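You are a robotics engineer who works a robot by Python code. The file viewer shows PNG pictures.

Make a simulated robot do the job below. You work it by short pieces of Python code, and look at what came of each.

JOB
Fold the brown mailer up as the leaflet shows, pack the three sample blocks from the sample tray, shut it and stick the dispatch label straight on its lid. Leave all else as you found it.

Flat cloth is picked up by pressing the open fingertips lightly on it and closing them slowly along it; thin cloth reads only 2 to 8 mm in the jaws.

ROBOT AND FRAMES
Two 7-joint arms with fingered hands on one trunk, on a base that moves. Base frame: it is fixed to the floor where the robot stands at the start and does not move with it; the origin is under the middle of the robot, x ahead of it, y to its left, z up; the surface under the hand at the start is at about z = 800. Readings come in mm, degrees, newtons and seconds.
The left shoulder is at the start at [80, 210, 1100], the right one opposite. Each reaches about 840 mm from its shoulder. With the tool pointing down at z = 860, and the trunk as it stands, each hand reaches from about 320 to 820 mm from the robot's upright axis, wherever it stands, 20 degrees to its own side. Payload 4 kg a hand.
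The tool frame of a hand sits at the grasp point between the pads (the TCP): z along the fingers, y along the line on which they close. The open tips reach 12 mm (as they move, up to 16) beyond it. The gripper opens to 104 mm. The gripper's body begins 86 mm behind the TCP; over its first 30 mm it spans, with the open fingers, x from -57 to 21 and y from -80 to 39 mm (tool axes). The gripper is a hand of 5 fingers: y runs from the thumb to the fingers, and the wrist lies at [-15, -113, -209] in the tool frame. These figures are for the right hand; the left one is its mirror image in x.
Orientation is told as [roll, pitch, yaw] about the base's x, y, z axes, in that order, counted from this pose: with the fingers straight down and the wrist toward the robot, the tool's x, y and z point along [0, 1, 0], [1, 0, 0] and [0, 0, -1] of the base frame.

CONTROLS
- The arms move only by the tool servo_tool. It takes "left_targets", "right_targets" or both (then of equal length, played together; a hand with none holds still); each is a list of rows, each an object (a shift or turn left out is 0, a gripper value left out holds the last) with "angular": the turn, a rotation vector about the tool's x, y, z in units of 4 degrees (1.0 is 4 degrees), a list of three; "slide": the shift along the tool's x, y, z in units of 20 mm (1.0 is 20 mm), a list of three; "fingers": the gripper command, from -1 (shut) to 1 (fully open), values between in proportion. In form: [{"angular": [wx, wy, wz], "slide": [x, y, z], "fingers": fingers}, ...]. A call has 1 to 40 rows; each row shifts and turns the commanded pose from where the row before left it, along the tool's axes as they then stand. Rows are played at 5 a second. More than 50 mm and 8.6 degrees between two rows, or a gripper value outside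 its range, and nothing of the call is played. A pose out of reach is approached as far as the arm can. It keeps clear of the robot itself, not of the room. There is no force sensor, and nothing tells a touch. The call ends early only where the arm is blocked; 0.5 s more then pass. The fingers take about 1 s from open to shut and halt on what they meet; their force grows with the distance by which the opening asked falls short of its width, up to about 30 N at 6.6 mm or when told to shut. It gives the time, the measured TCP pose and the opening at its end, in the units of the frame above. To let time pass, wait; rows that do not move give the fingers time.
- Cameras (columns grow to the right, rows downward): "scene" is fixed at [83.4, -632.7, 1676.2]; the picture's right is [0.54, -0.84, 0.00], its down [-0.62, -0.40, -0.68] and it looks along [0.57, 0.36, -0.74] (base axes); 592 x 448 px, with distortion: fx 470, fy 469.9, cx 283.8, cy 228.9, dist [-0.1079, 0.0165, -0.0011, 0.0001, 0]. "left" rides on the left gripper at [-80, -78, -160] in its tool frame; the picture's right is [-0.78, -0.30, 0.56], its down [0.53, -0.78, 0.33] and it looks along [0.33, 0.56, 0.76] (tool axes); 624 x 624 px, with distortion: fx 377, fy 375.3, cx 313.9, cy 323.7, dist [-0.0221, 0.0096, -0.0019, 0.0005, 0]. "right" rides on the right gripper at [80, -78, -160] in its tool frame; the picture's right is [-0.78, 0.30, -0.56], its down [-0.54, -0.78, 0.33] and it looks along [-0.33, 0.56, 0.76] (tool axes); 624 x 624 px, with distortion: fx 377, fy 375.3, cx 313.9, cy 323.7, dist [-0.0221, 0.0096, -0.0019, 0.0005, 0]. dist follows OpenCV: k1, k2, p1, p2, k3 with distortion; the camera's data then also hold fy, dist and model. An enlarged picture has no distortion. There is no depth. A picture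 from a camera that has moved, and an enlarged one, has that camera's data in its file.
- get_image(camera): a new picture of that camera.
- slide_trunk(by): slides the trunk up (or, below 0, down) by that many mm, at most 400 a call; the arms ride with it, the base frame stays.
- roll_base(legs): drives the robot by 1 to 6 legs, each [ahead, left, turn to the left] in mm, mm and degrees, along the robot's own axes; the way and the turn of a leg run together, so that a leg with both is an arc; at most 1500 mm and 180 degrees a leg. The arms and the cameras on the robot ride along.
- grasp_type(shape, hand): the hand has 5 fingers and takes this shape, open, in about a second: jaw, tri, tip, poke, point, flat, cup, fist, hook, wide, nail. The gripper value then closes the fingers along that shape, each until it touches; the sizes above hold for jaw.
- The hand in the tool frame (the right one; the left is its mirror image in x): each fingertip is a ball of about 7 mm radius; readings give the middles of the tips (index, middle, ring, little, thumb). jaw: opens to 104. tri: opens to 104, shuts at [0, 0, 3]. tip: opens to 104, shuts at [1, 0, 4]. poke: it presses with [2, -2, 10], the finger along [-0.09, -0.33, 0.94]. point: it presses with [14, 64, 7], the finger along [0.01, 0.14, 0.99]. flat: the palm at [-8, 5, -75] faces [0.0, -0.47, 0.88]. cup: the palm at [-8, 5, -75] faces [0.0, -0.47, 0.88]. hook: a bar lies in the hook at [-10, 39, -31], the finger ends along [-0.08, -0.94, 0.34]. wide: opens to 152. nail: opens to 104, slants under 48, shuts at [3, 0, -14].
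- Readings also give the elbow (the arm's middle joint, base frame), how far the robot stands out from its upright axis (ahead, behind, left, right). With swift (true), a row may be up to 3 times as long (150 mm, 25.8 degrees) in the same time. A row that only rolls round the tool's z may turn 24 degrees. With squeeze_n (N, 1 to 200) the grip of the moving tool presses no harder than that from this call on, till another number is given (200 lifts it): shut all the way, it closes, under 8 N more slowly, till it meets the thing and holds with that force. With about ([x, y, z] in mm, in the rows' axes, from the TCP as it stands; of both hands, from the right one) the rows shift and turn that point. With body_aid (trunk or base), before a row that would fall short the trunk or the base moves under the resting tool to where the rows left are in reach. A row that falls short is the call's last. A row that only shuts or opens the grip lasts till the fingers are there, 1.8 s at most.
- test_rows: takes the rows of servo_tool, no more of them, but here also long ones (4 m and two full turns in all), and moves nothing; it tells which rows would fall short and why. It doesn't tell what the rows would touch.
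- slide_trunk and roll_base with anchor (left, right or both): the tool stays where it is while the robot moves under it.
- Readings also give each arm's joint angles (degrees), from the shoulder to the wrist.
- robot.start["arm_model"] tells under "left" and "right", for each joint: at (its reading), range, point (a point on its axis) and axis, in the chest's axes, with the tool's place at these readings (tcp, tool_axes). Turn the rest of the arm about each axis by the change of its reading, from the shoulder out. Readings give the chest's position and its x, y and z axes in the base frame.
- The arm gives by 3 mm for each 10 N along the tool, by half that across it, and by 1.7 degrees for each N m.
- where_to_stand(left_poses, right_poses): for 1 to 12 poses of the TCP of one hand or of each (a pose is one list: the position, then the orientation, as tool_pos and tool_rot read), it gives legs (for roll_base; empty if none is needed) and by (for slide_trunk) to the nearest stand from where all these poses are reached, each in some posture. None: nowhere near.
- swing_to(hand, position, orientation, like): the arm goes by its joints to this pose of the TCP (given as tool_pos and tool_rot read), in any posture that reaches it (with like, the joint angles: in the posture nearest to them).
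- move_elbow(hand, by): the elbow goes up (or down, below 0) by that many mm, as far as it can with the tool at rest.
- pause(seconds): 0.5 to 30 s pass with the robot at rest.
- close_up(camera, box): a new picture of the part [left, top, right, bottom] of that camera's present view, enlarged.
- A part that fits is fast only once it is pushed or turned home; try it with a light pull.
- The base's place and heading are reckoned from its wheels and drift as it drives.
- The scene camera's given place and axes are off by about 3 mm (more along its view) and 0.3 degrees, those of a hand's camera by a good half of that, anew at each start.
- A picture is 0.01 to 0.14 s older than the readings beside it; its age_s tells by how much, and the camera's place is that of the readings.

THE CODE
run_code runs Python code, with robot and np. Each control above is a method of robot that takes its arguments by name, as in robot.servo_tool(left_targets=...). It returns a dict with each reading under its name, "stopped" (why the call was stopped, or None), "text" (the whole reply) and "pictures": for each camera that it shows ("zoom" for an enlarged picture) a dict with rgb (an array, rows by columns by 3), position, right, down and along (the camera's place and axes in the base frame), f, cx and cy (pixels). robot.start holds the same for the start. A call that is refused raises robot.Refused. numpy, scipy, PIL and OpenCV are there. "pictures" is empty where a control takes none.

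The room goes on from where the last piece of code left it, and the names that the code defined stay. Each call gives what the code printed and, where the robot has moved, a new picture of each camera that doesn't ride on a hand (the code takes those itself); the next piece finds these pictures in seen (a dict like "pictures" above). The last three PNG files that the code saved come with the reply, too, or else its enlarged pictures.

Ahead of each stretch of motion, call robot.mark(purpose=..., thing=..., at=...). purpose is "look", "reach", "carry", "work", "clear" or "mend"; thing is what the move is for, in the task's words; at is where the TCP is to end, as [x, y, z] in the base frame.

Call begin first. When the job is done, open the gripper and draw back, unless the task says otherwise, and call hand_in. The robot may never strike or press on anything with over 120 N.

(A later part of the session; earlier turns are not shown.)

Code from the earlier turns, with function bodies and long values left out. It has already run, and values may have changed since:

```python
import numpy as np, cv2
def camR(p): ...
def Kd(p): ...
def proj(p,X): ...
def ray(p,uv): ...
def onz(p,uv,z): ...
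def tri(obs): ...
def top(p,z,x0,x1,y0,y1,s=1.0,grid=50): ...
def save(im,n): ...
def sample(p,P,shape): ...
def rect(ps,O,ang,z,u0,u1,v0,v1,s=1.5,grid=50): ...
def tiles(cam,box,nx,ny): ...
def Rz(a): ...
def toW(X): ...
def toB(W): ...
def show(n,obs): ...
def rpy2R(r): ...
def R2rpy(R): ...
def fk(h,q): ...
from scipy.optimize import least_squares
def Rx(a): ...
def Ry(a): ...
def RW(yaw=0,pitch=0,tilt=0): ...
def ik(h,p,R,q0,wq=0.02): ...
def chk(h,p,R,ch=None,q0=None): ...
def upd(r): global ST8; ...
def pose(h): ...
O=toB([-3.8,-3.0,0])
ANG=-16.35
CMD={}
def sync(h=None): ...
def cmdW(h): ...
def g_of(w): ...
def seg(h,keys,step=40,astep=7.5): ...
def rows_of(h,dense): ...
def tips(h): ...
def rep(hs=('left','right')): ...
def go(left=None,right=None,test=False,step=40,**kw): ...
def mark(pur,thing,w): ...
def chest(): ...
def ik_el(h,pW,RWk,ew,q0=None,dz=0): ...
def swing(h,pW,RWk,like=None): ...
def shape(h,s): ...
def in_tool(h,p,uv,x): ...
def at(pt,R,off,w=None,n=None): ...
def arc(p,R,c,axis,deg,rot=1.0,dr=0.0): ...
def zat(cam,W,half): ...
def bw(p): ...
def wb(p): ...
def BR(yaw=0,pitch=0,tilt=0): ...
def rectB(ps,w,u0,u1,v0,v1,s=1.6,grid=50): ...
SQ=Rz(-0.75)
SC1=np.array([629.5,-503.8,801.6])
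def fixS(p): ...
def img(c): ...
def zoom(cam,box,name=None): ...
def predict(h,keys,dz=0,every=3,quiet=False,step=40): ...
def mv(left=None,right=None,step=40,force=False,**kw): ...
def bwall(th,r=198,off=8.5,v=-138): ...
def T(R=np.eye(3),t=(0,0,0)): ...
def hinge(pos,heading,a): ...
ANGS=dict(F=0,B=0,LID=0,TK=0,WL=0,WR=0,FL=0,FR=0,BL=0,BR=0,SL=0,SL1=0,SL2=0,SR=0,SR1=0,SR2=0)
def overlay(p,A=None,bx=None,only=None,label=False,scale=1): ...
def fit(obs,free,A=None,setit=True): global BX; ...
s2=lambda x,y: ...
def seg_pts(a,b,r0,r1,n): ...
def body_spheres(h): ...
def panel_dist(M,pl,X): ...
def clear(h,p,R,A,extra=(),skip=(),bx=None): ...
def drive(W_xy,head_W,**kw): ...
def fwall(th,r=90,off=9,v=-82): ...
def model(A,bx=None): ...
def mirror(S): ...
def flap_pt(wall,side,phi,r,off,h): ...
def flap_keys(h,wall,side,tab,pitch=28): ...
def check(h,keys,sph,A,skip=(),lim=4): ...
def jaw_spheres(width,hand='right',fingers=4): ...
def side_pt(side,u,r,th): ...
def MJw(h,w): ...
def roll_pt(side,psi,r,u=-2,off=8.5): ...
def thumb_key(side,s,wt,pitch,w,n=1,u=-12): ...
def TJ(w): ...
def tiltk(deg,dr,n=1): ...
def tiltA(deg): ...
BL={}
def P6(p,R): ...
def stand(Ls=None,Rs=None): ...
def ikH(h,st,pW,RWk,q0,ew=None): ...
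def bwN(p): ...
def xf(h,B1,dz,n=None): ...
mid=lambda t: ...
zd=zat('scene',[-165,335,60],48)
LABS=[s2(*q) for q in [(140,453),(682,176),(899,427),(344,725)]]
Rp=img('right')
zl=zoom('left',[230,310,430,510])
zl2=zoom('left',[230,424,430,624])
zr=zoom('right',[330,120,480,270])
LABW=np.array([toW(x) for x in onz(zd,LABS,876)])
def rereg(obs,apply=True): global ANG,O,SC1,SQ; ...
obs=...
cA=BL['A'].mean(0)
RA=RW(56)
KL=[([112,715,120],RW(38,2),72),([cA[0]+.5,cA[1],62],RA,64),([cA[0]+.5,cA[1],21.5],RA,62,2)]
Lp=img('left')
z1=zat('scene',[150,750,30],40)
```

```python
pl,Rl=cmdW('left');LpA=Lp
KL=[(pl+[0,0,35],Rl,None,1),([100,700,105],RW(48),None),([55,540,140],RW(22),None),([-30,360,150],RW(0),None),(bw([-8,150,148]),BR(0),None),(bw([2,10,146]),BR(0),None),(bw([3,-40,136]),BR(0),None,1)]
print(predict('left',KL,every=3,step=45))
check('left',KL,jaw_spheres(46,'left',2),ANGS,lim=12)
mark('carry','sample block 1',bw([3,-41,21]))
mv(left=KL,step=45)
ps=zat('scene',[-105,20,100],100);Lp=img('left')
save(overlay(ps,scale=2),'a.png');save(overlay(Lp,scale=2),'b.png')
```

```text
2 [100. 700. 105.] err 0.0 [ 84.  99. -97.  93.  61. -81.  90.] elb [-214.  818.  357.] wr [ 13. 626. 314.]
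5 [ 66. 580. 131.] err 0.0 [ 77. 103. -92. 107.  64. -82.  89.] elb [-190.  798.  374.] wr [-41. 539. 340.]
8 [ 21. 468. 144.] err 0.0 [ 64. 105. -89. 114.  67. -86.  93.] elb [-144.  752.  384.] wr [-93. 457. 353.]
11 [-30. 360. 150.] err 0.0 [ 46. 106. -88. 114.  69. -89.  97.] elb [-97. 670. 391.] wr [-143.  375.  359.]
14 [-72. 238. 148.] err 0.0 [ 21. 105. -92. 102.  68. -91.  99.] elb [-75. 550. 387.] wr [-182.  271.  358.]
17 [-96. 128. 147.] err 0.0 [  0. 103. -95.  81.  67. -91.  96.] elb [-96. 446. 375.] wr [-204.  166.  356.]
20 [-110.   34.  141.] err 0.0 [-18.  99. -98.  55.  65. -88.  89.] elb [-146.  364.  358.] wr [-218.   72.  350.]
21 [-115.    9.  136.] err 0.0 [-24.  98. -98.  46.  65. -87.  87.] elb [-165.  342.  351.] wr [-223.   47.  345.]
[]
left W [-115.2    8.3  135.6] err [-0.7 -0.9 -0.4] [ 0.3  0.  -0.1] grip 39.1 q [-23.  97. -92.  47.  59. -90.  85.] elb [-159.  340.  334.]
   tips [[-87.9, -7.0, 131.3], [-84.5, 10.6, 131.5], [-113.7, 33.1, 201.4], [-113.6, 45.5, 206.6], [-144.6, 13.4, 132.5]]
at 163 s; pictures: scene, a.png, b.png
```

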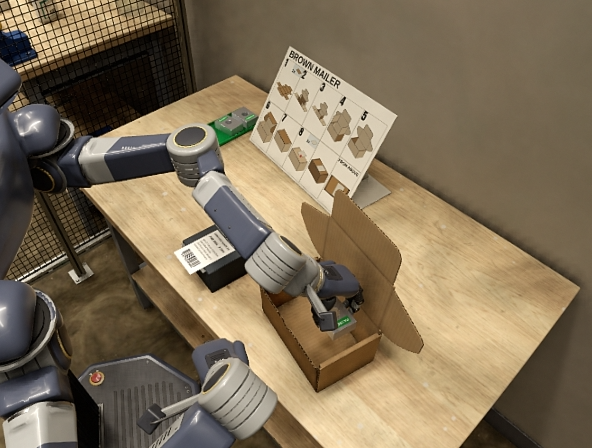

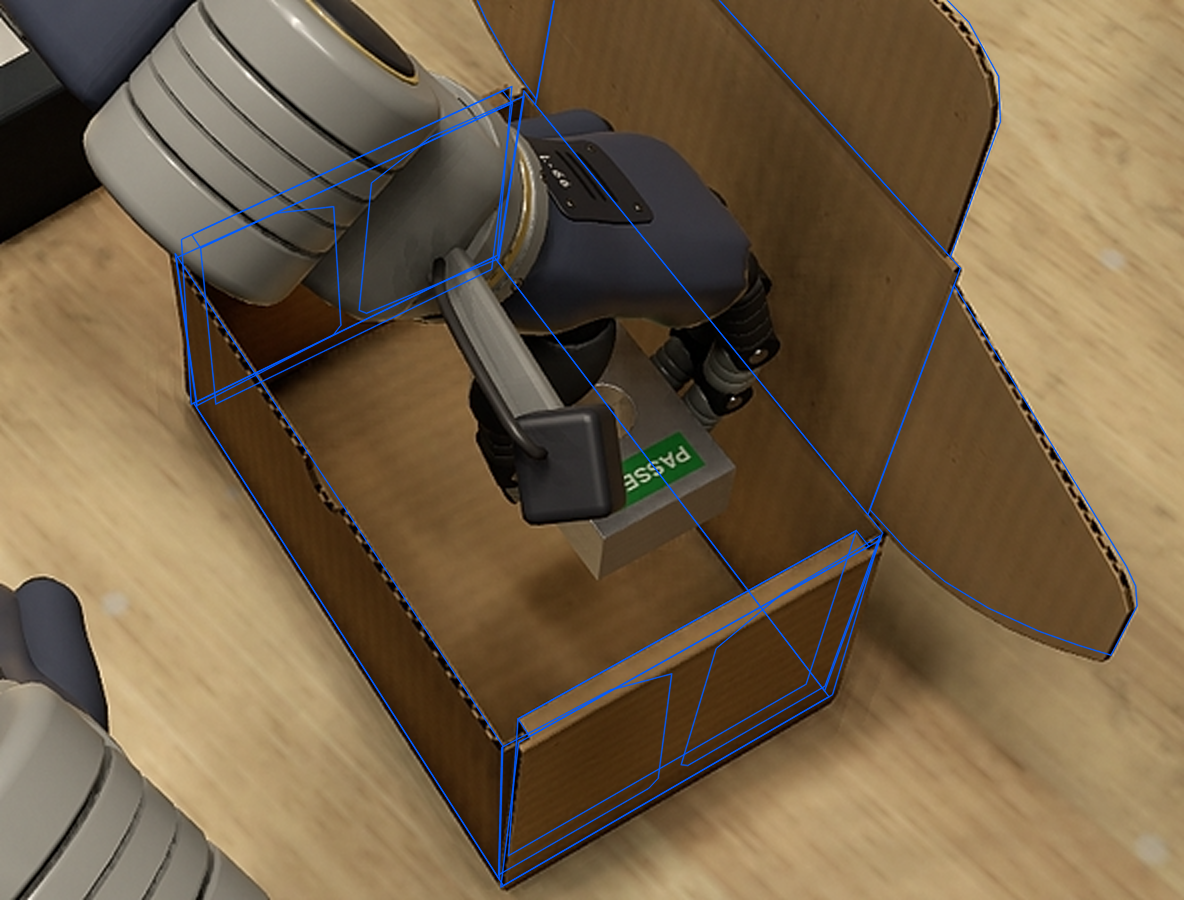

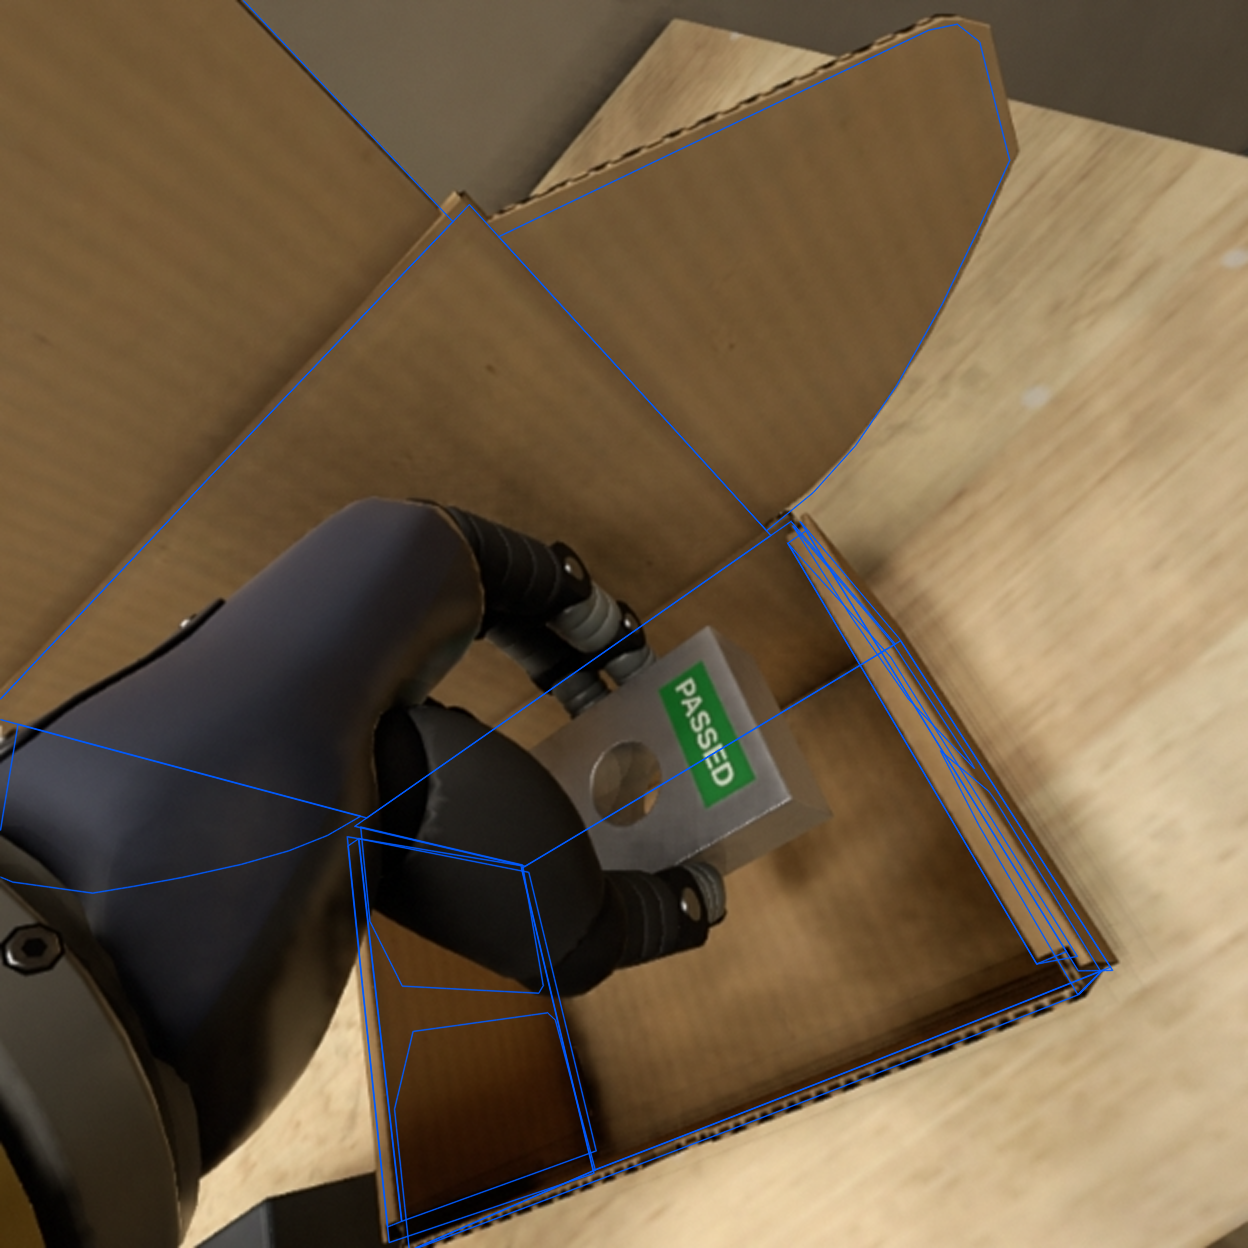

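```python
def intool(p,uv,z,h='left'):
    P,R=pose(h);o=R.T@(toW(p['position'])-P);v=R.T@(Rz(-ANG)@ray(p,uv)[0]);return (o+v*(z-o[2])/v[2]).round(1)
print(intool(Lp,s2(710,626),-4.7),intool(Lp,s2(792,797),-4.7),intool(Lp,s2(831,813),20.1))
KL=[(bw([6,-41,70]),BR(0),None,2),(bw([6,-41,32]),BR(0),None,1),(bw([6,-41,22]),BR(0),None,2)]
mv(left=KL)
ps=zat('scene',[-115,10,60],60);Lp=img('left')
save(overlay(ps,scale=2),'a.png');save(overlay(Lp,scale=2),'b.png')
```

```text
[-36.2  28.9  -4.7] [-36.7 -21.   -4.7] [-36.8 -20.4  20.1]
left W [-111.7    7.5   21.5] err [ 0.1 -0.1 -0.5] [ 0.3  0.  -0.1] grip 39.0 q [-24.  84. -95.  46.  52. -81.  91.] elb [-165.  337.  274.]
   tips [[-86.0, -7.5, 17.3], [-81.9, 9.1, 17.3], [-110.2, 32.3, 87.3], [-110.1, 44.7, 92.5], [-140.9, 13.8, 18.6]]
at 165 s; pictures: scene, a.png, b.png
```

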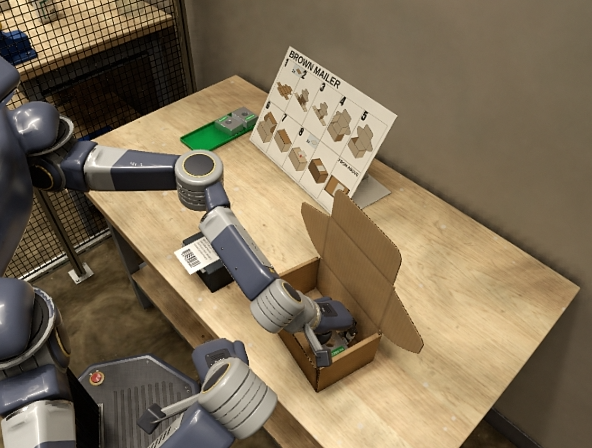

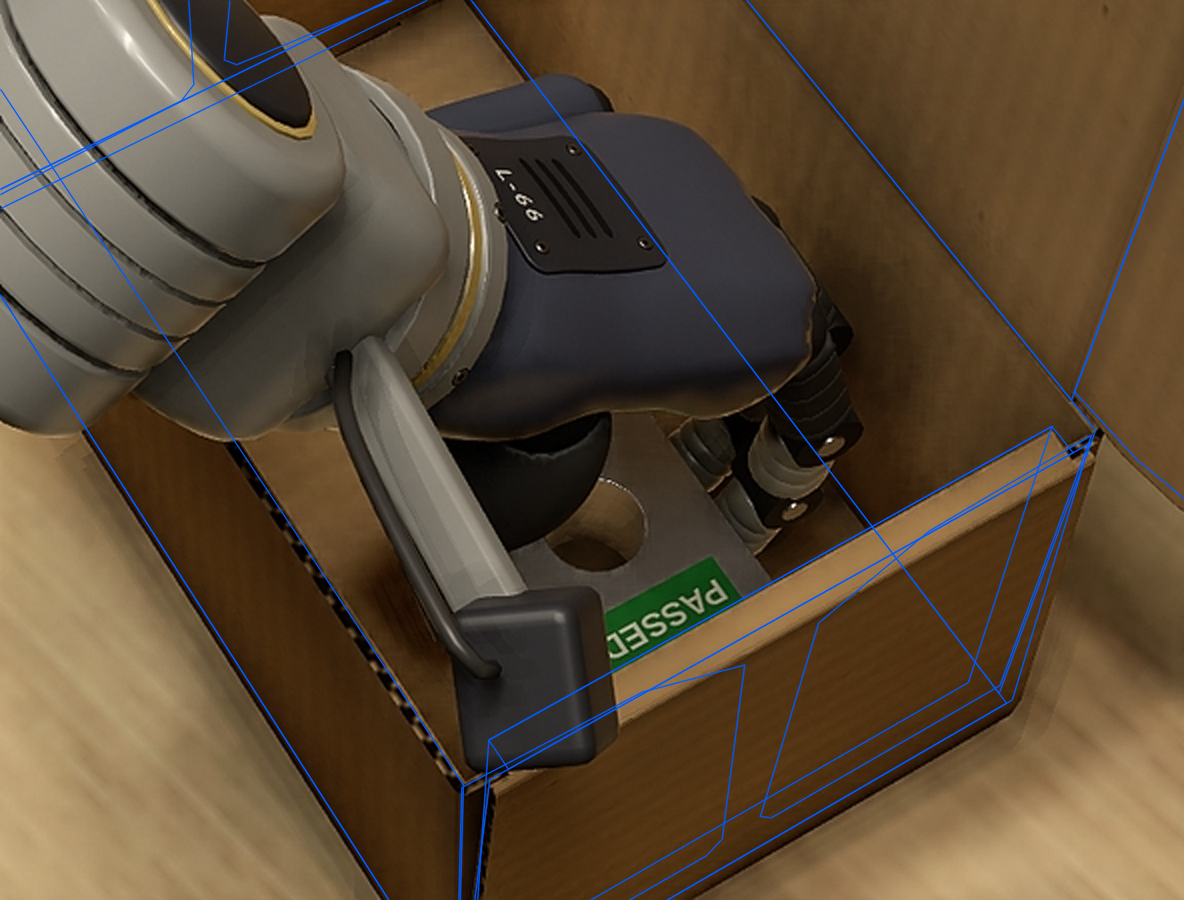

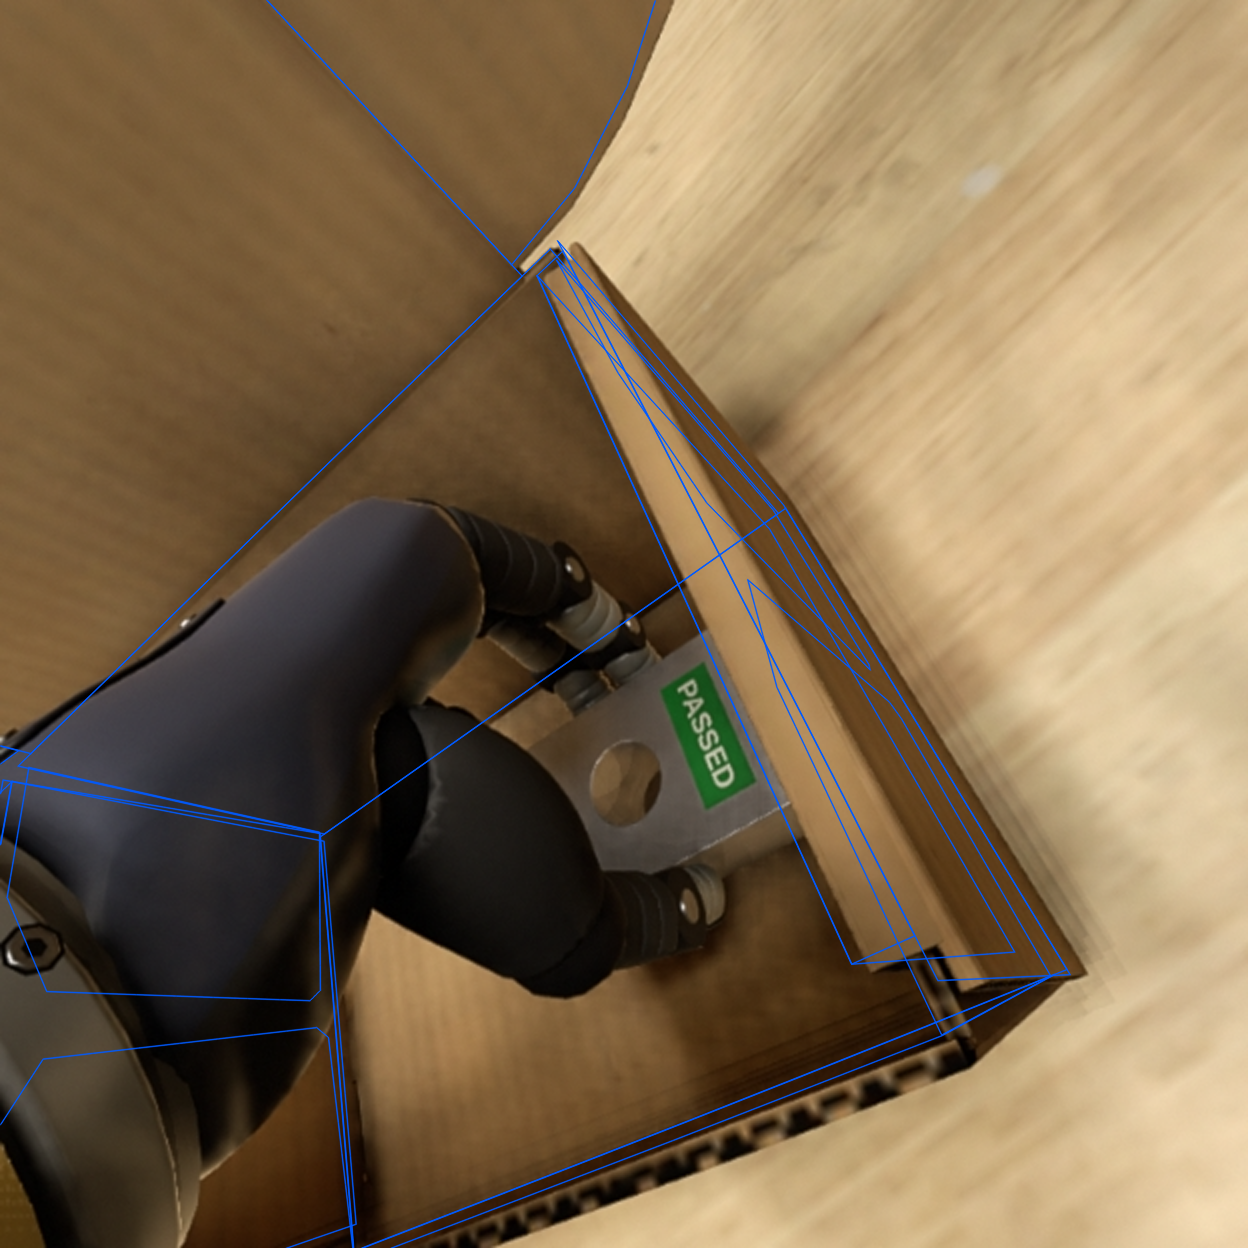

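```python
cB=BL['B'].mean(0);RB=RW(7.3,4)
def atblk(c,yaw,dx,dy,w): return np.r_[(c+Rz(yaw)@np.array([dy,dx,0]))[:2],w]
mark('clear','sample block 1',bw([5,-38,130]))
K1=[(None,None,57,1),(None,None,57,1),(bw([6,-41,60]),BR(0),57,1),(bw([4,-38,100]),BR(0),57,1),(bw([0,-20,132]),BR(0),57,1)]
mv(left=K1,step=45)
KL=[(bw([-10,150,140]),BR(0),57),([-20,360,140],RW(-3,2),56),([90,570,120],RW(4,4),55),([175,725,75],RB,54),(atblk(cB,7.3,6,-1.5,48),RB,54,1)]
print(predict('left',KL,every=4,step=48))
check('left',KL,jaw_spheres(57,'left',2),ANGS,lim=10)
mark('reach','sample block 2',atblk(cB,7.3,6,-1.5,22))
mv(left=KL,step=48)
Lp=img('left');zl=zoom('left',[220,230,440,450]);zr=zat('right',[215,750,45],32);z1=zat('scene',[215,750,45],30)
def drawblk(p,keys,scale=2):
    im=cv2.resize(p['rgb'],None,fx=scale,fy=scale,interpolation=cv2.INTER_CUBIC)
    for k in keys:
        uv=(proj(p,toB(BL[k]))+.5)*scale-.5
        cv2.polylines(im,[np.int32(uv*16)],True,(0,90,255),1,cv2.LINE_AA,4)
    for t in tips('left')[[0,1,4]]:
        for w in (t[2],21):
            q=(proj(p,toB([t[0],t[1],w]))[0]+.5)*scale-.5;cv2.circle(im,(int(q[0]),int(q[1])),3,(255,0,0),-1)
    return im
save(drawblk(zl,'BC'),'a.png');save(drawblk(zr,'BC'),'b.png');save(drawblk(z1,'BC'),'c.png')
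```

```text
left W [-113.1   26.1  131.6] err [ 0.3 -3.4 -0.4] [ 0.2  0.1 -0.1] grip 58.1 q [-18.  96. -91.  55.  58. -92.  88.] elb [-145.  357.  330.]
   tips [[-81.0, 10.4, 128.5], [-76.3, 27.8, 127.5], [-114.5, 51.6, 187.8], [-113.5, 63.1, 194.3], [-149.5, 33.8, 129.1]]
3 [-88. 198. 140.] err 0.0 [ 14.  97. -86.  97.  61. -98.  96.] elb [-71. 509. 337.] wr [-196.  236.  349.]
7 [-20. 360. 140.] err 0.0 [ 47.  96. -84. 115.  59. -94.  90.] elb [-90. 678. 332.] wr [-140.  381.  345.]
11 [ 68. 528. 124.] err 0.0 [ 79.  92. -85. 111.  57. -75.  66.] elb [-193.  806.  308.] wr [-59. 537. 326.]
15 [154. 686.  86.] err 0.0 [ 89.  86. -88.  86.  62. -57.  38.] elb [-238.  831.  278.] wr [ 25. 687. 287.]
17 [195. 755.  48.] err 0.0 [ 86.  81. -88.  68.  67. -49.  22.] elb [-226.  822.  255.] wr [ 66. 753. 249.]
[]
left W [192.4 753.9  51.7] err [-2.7 -0.7  3.7] [ 0.3 -0.2 -0.1] grip 54.2 q [ 87.  81. -88.  69.  66. -50.  23.] elb [-229.  823.  257.]
   tips [[228.0, 750.5, 49.9], [225.3, 766.6, 50.9], [178.5, 777.0, 107.3], [175.7, 788.8, 111.8], [158.0, 750.0, 46.7]]
at 172 s; pictures: scene, a.png, b.png, c.png
```

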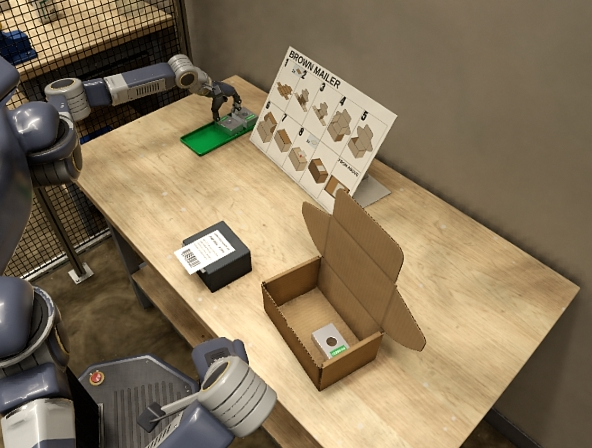

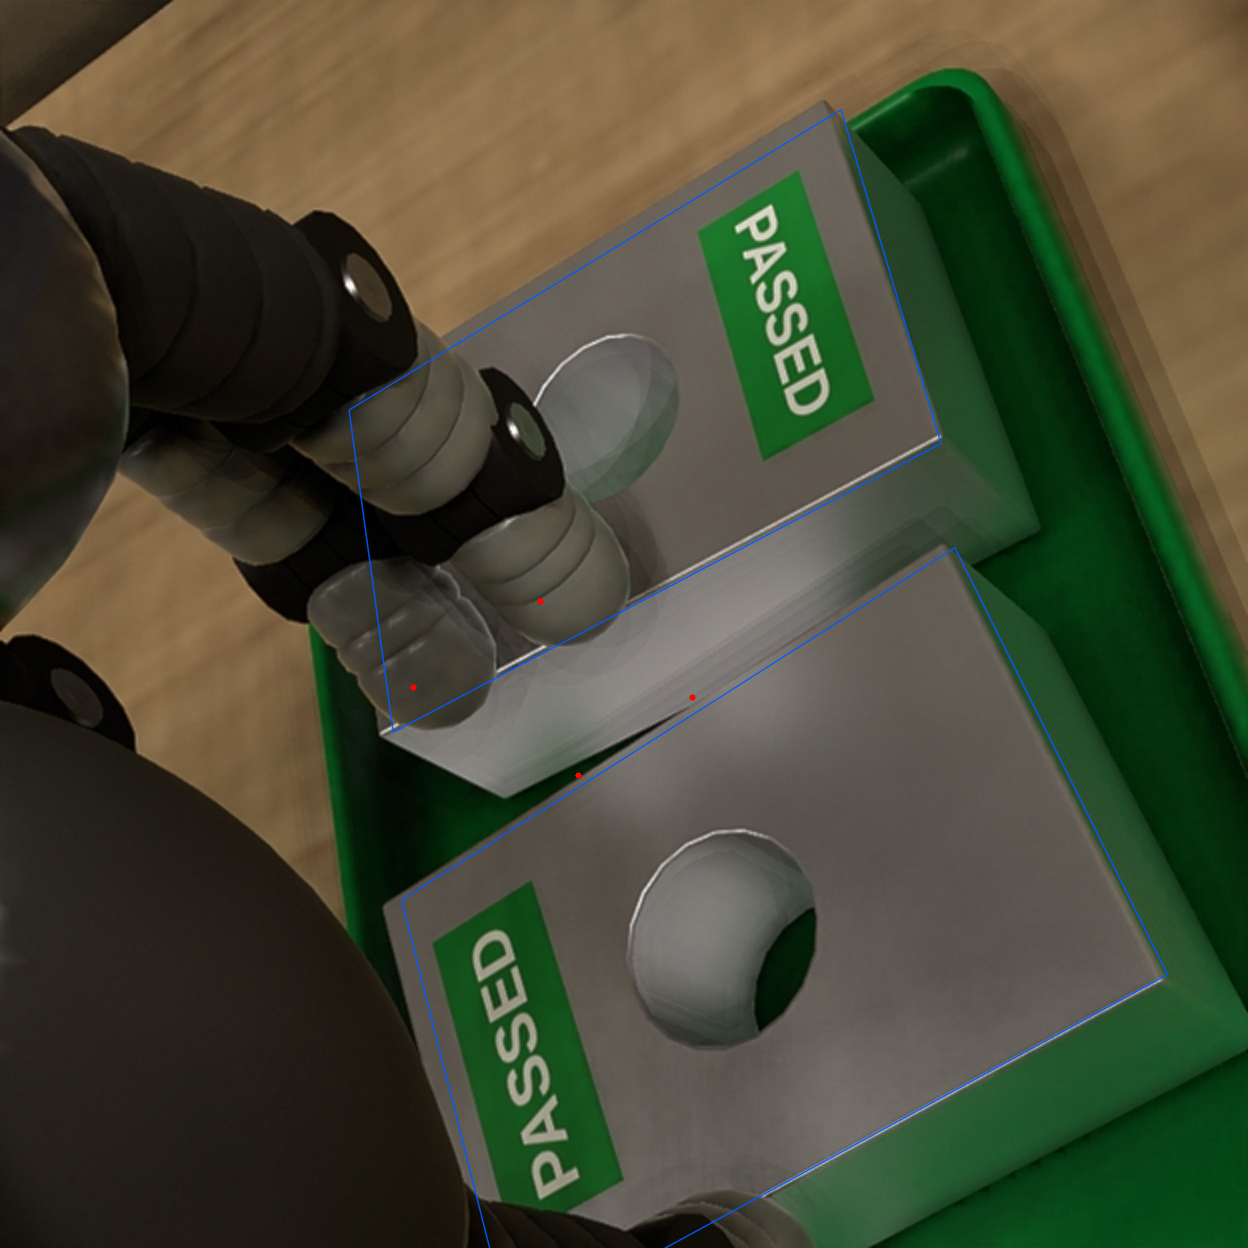

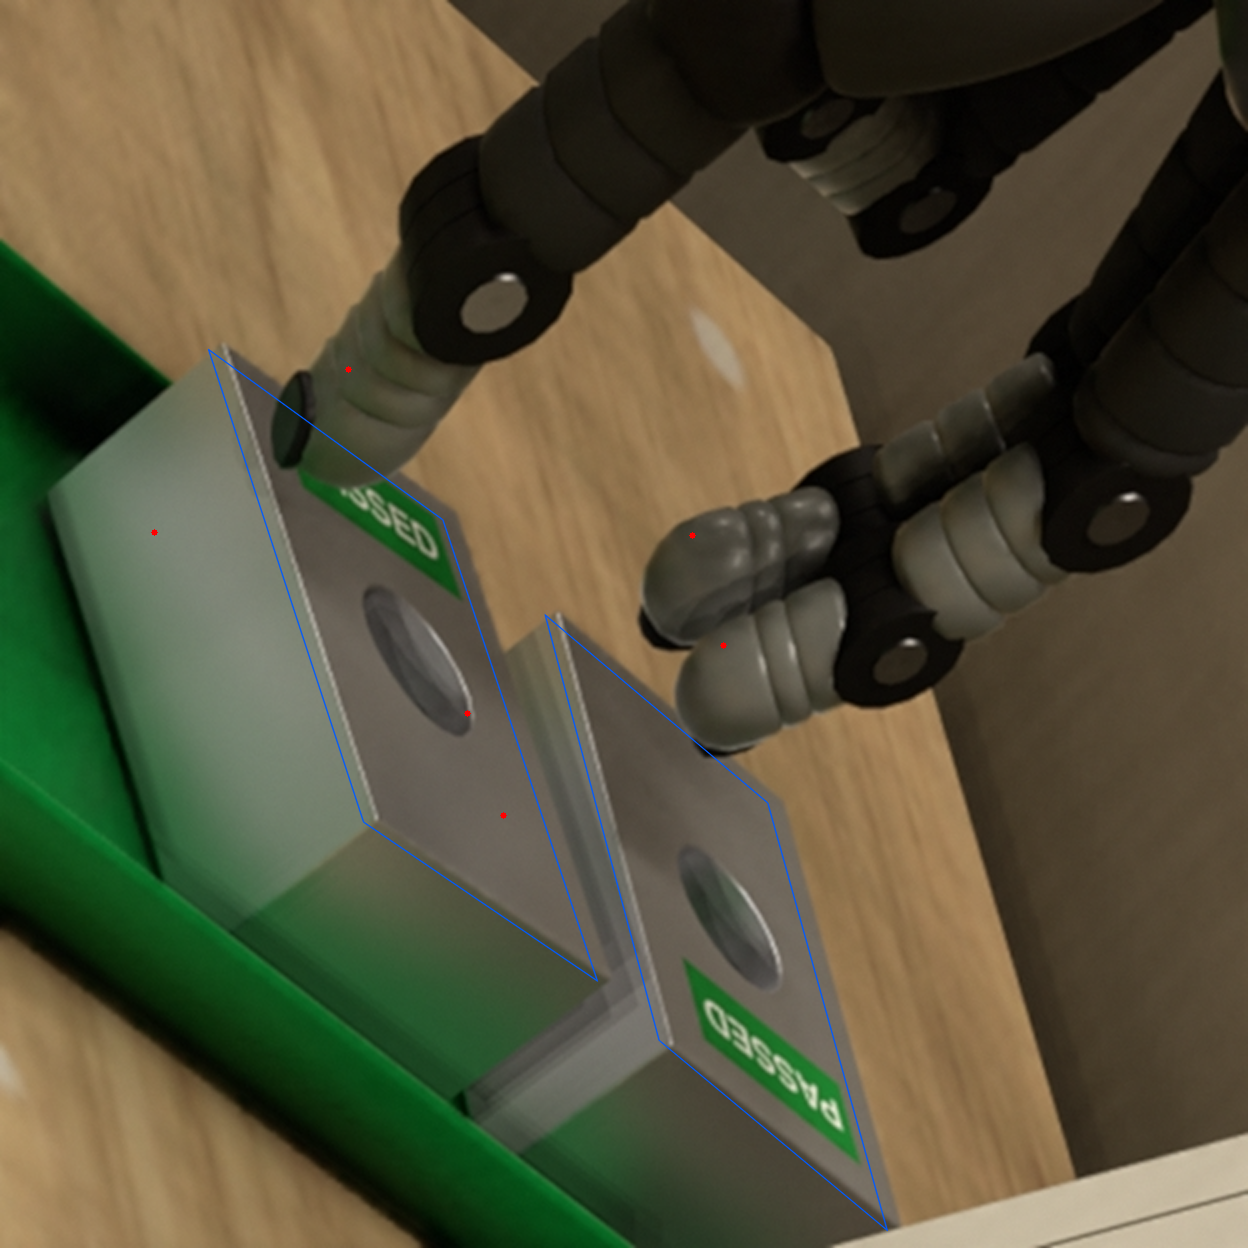

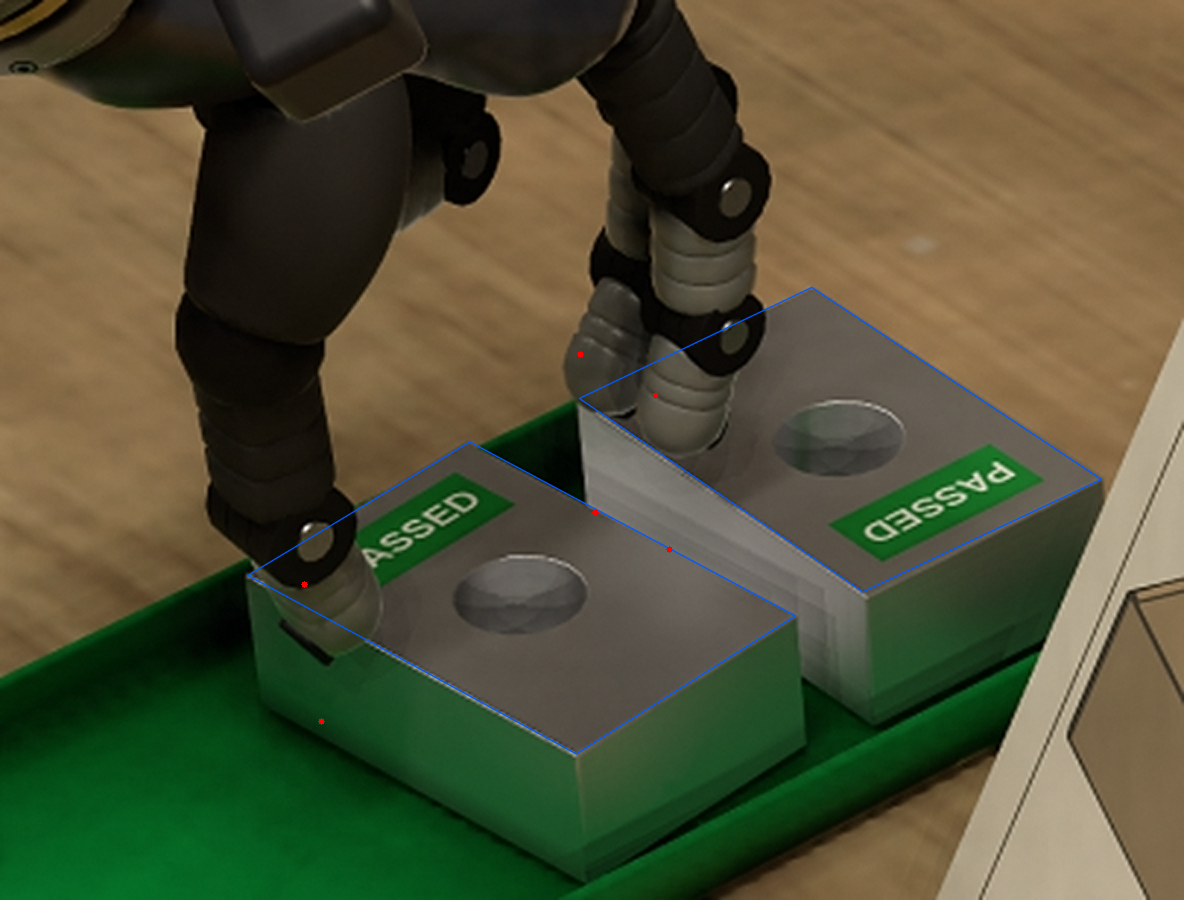

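```python
r=robot.get_image(camera='left');upd({k:v for k,v in r.items() if k!='pictures'});rep(['left'])
for n,a,b in [('index',(730,697),(682,412)),('middle',(693,575),(605,372)),('thumb',(350,428),(328,612))]:
    X,res=tri([(zr,s2(*a)),(z1,s2(*b))]);print(n,toW(X).round(1),res)
for a,b in [((226,346),(250,576)),((378,820),(577,755)),((609,977),(795,617)),((672,1044),(866,595)),((560,613),(581,398))]:
    X,res=tri([(zr,s2(*a)),(z1,s2(*b))]);print(toW(X).round(1),res)
ps=zat('scene',[-105,50,110],120);save(overlay(ps,scale=2),'a.png')
```

```text
left W [192.4 753.9  51.7] err [-2.7 -0.7  3.7] [ 0.3 -0.2 -0.1] grip 54.2 q [ 87.  81. -88.  69.  66. -50.  23.] elb [-229.  823.  257.]
   tips [[228.0, 750.5, 49.9], [225.3, 766.6, 50.9], [178.5, 777.0, 107.3], [175.7, 788.8, 111.8], [158.0, 750.0, 46.7]]
index [229.7 745.3  48.6] [0.6 0.6]
middle [226.4 762.   49.5] [0.1 0.1]
thumb [157.8 742.6  45.4] [0.8 0.8]
[165.7 777.8  30.6] [0.2 0.2]
[175.6 705.3  30.1] [0.2 0.2]
[224.1 712.   29.8] [0.1 0.1]
[236.4 709.2  29.6] [0.2 0.2]
[236.1 782.9  30. ] [0.2 0.2]
at 172 s; pictures: a.png
```

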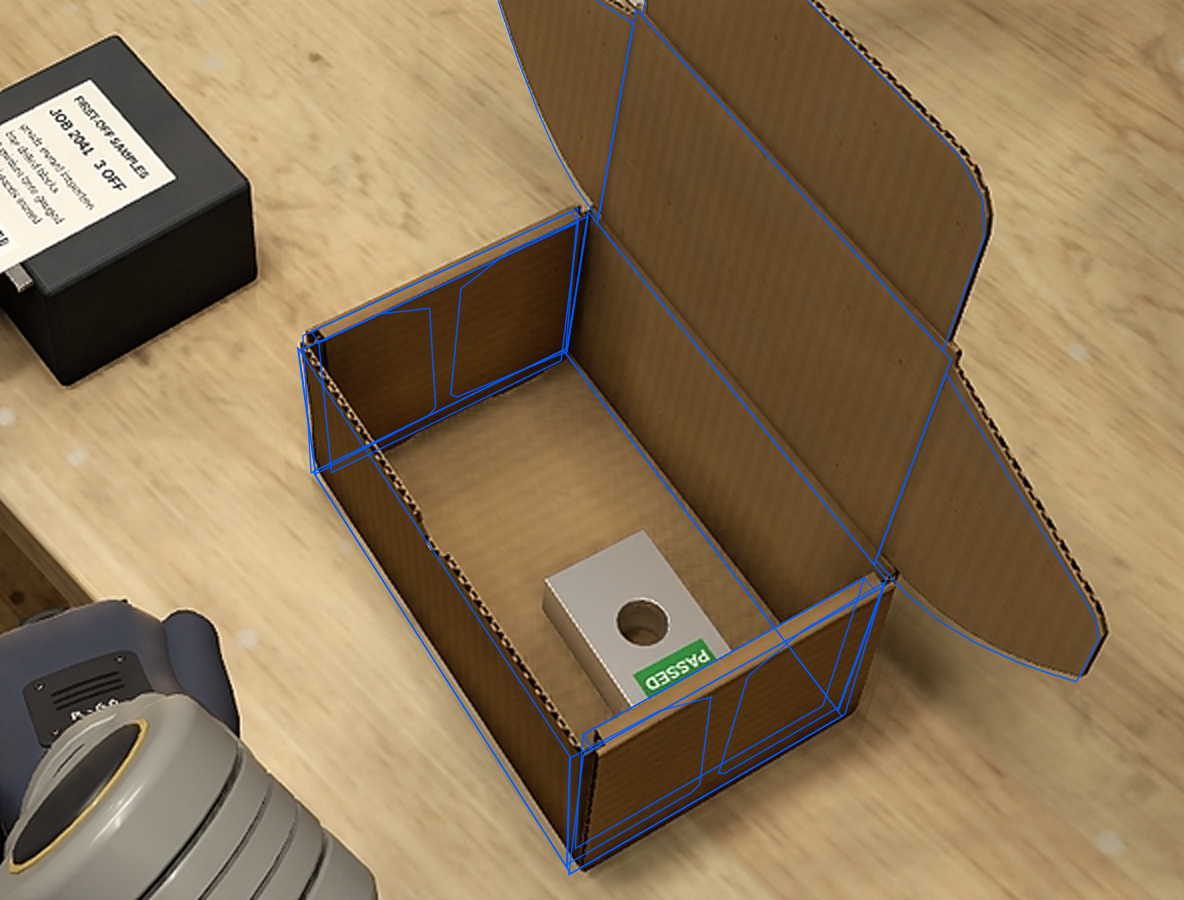

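```python
pl,Rl=cmdW('left')
KL=[(pl+[-1.5,0,-17],Rl,54,2),(pl+[-5,-.5,-24.5],Rl,54,2),(None,None,0,1)]
mv(left=KL,squeeze_n=25)
zl=zoom('left',[220,230,440,450]);zr=zat('right',[215,750,35],32);z1=zat('scene',[215,750,35],30)
save(drawblk(zl,'BC'),'a.png');save(drawblk(zr,'BC'),'b.png');save(drawblk(z1,'BC'),'c.png')
obs=[(ps,'base',3,s2(317,466)),(ps,'base',0,s2(582,869)),(ps,'base',1,s2(852,714)),(ps,'F',1,s2(305,343)),(ps,'F',2,s2(581,749)),(ps,'LID',1,s2(957,350)),(ps,'LID',2,s2(644,6)),(ps,'B',2,s2(593,209)),(ps,'B',1,s2(894,572))]
fit(obs,['u','v','th','B','F','LID'])
print([wb(toW(x)).round(1).tolist() for x in onz(ps,[s2(544,580),s2(642,530)],826.8)])
```

```text
left W [188.5 753.4  25.9] err [-1.6 -0.7  2.4] [ 0.3 -0.1 -0.1] grip 42.3 q [ 87.  78. -89.  69.  63. -48.  24.] elb [-232.  822.  242.]
   tips [[220.6, 748.2, 24.1], [219.3, 766.2, 24.1], [174.8, 776.6, 85.5], [172.0, 787.2, 91.1], [162.1, 750.0, 20.8]]
{'u': np.float64(-105.4), 'v': np.float64(48.4), 'th': np.float64(-11.6), 'B': np.float64(87.2), 'F': np.float64(87.5), 'LID': np.float64(-1.2)} res mm [1.6 1.  2.1 0.4 0.7 1.4 0.9 0.5 0.6]
[[-19.2, -3.6, 26.8], [30.0, -4.4, 26.8]]
at 174 s; pictures: scene, a.png, b.png, c.png
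```

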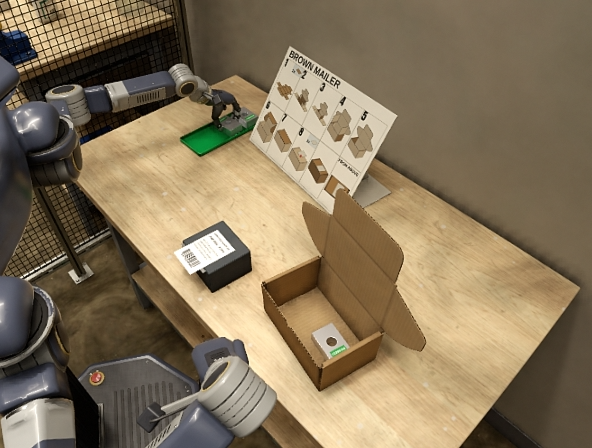

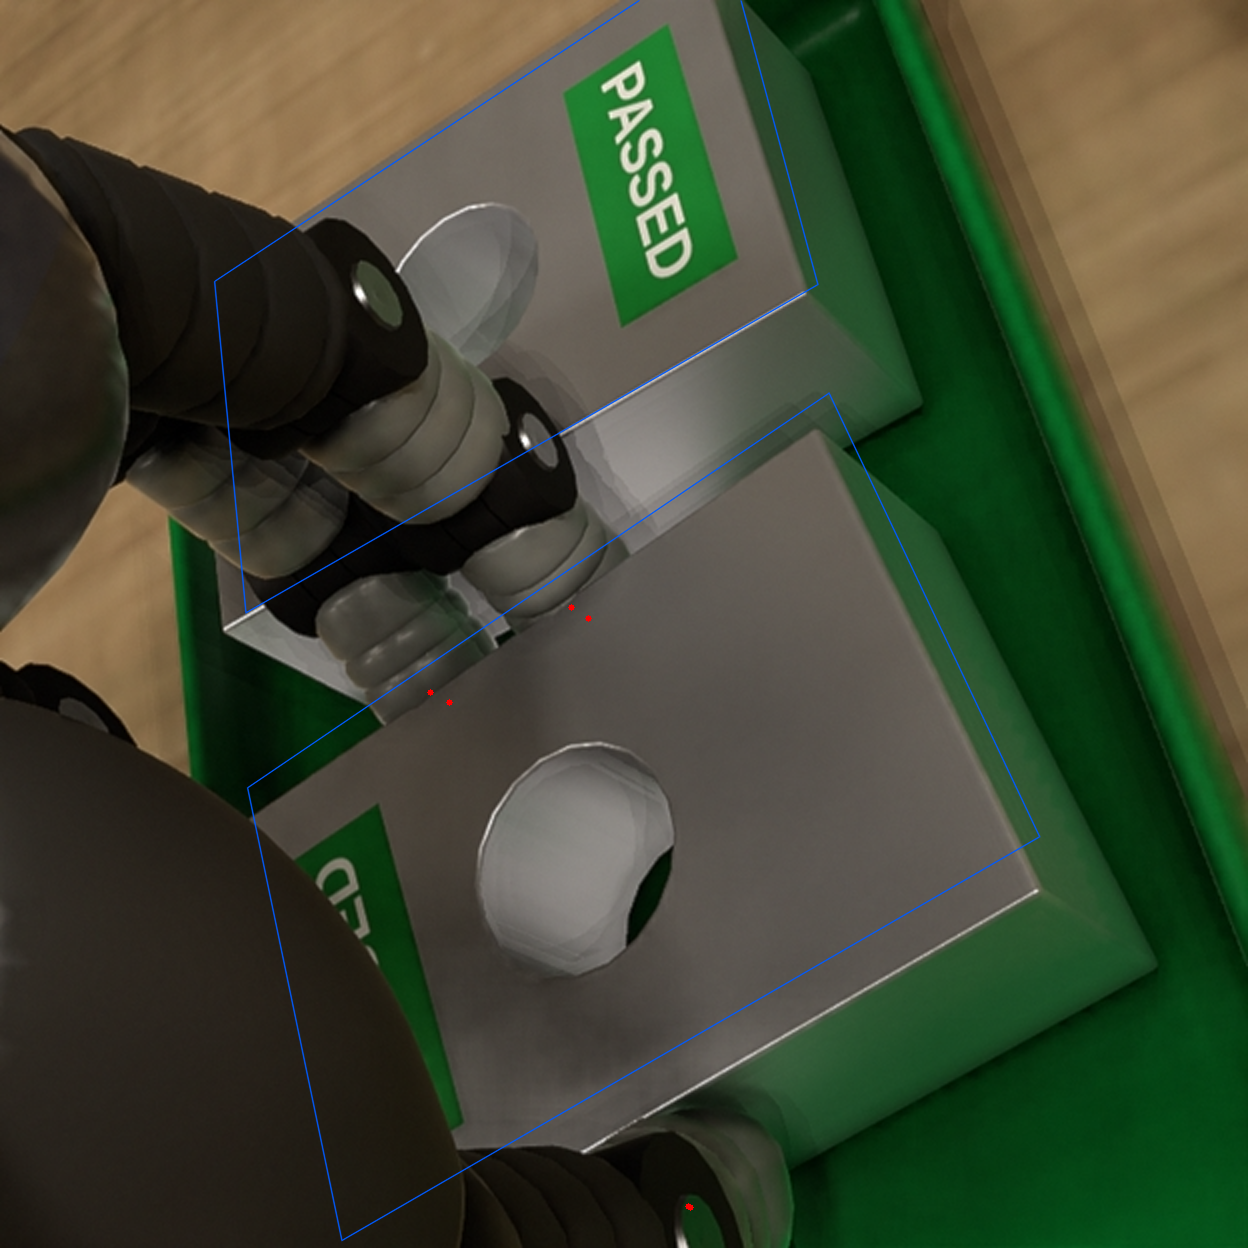

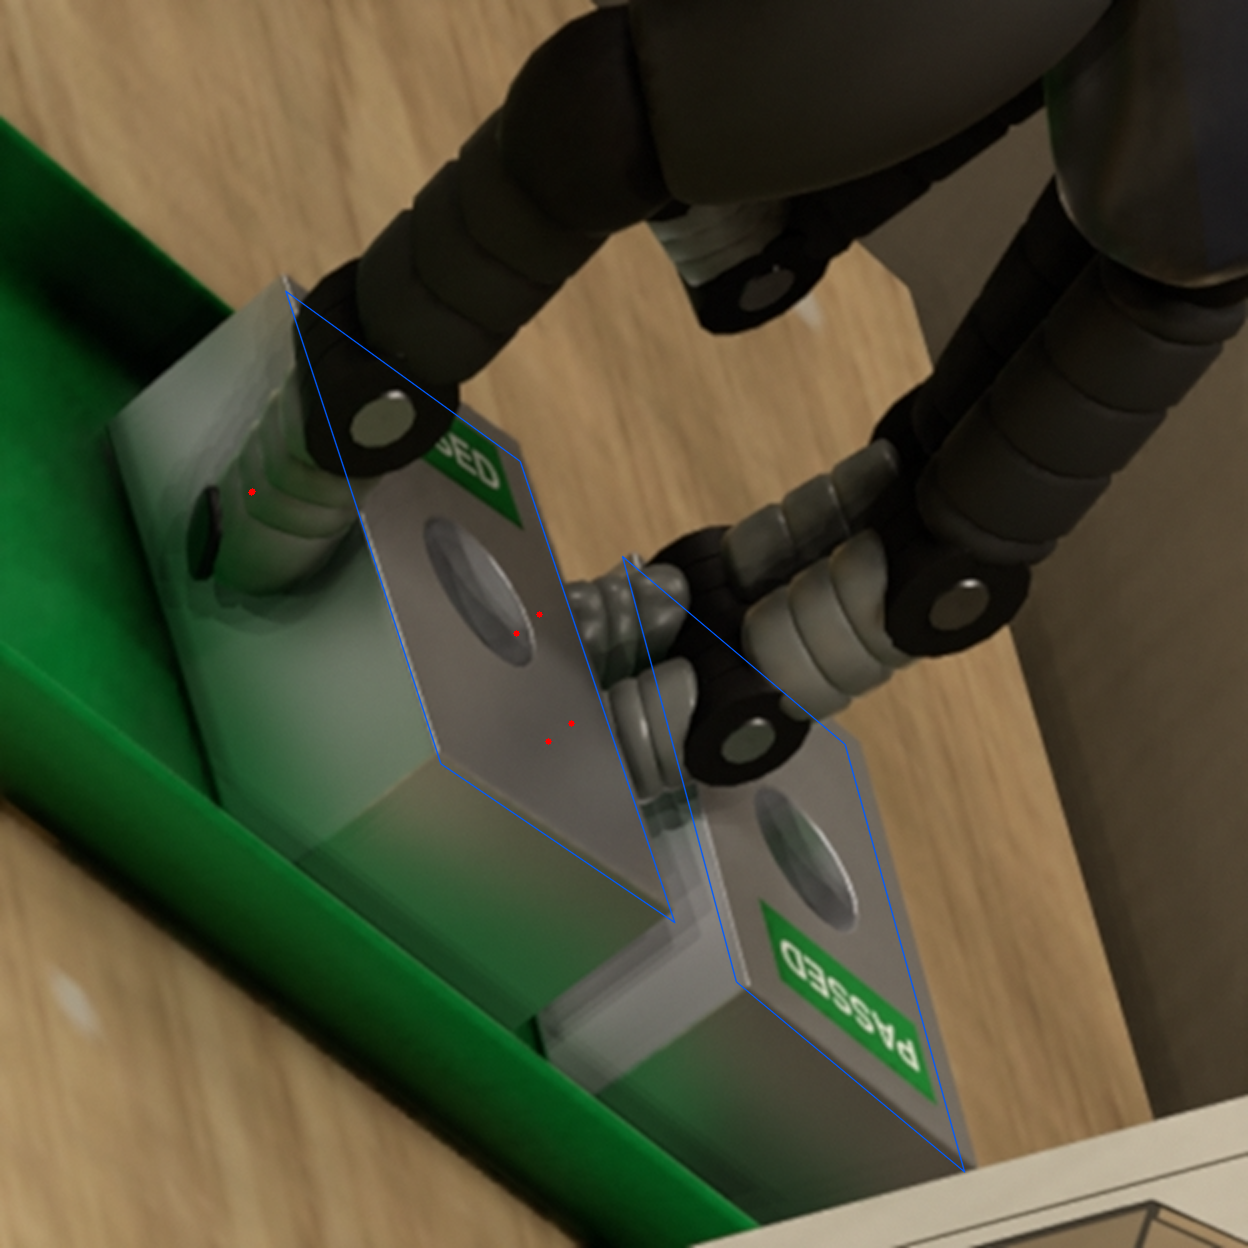

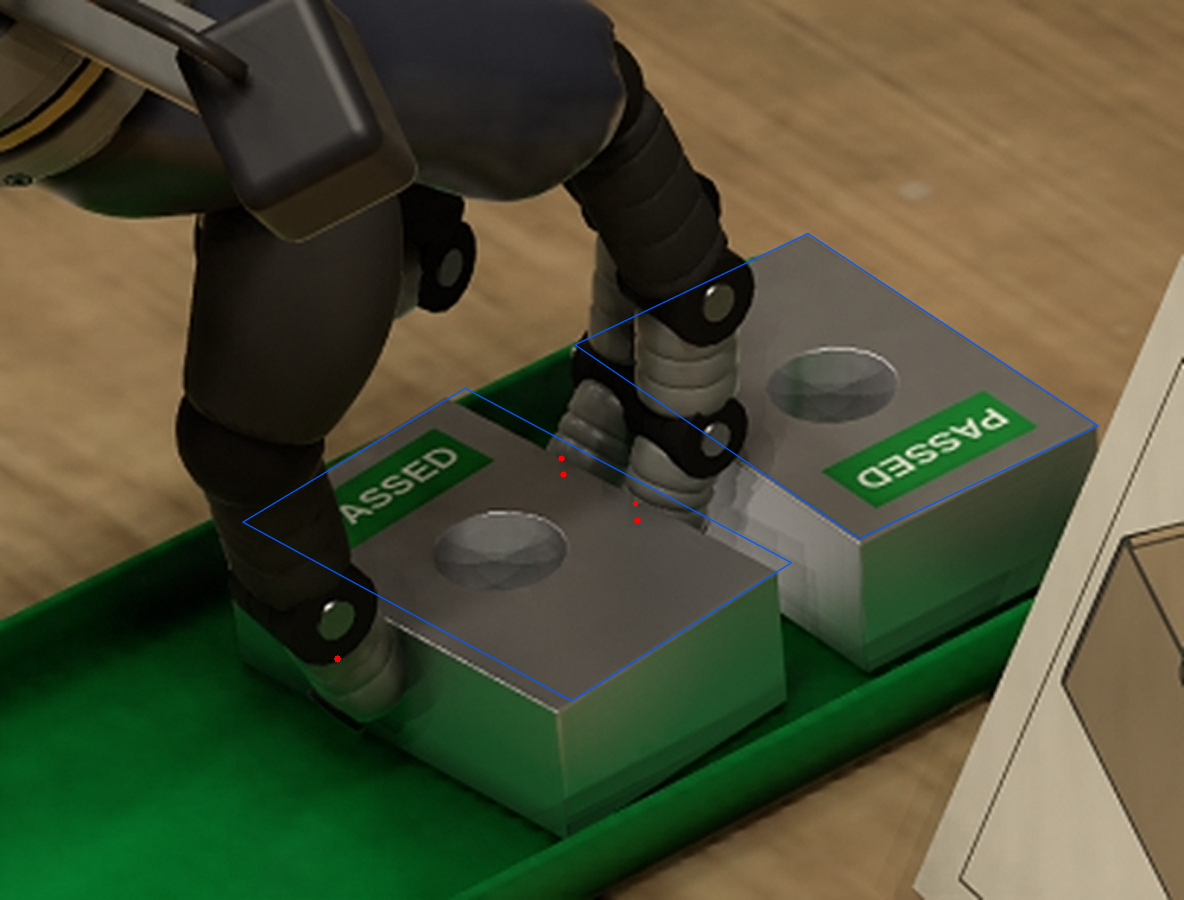

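```python
zr=zat('right',[160,750,100],60)
P,R=pose('left')
ys=np.arange(-150,90,1/4.);zs=np.arange(-200,30,1/4.);YY,ZZ=np.meshgrid(ys,zs)
X=P+np.array([3.6,-1.3,-4])*0+np.array([1.4,-5,-1.3])+np.c_[np.full(YY.size,-3.),YY.ravel(),ZZ.ravel()]@R.T
im,ok=sample(zr,toB(X),YY.shape);im=np.ascontiguousarray(im)
for y in range(-140,90,20): cv2.line(im,((y+150)*4,0),((y+150)*4,im.shape[0]),(0,120,255),1);cv2.putText(im,str(y),((y+150)*4+2,14),0,.45,(255,255,0),1)
for z in range(-180,30,20): cv2.line(im,(0,(z+200)*4),(im.shape[1],(z+200)*4),(0,120,255),1);cv2.putText(im,str(z),(2,(z+200)*4-2),0,.45,(255,255,0),1)
save(im,'a.png')
```

```text
at 174 s; pictures: a.png
```

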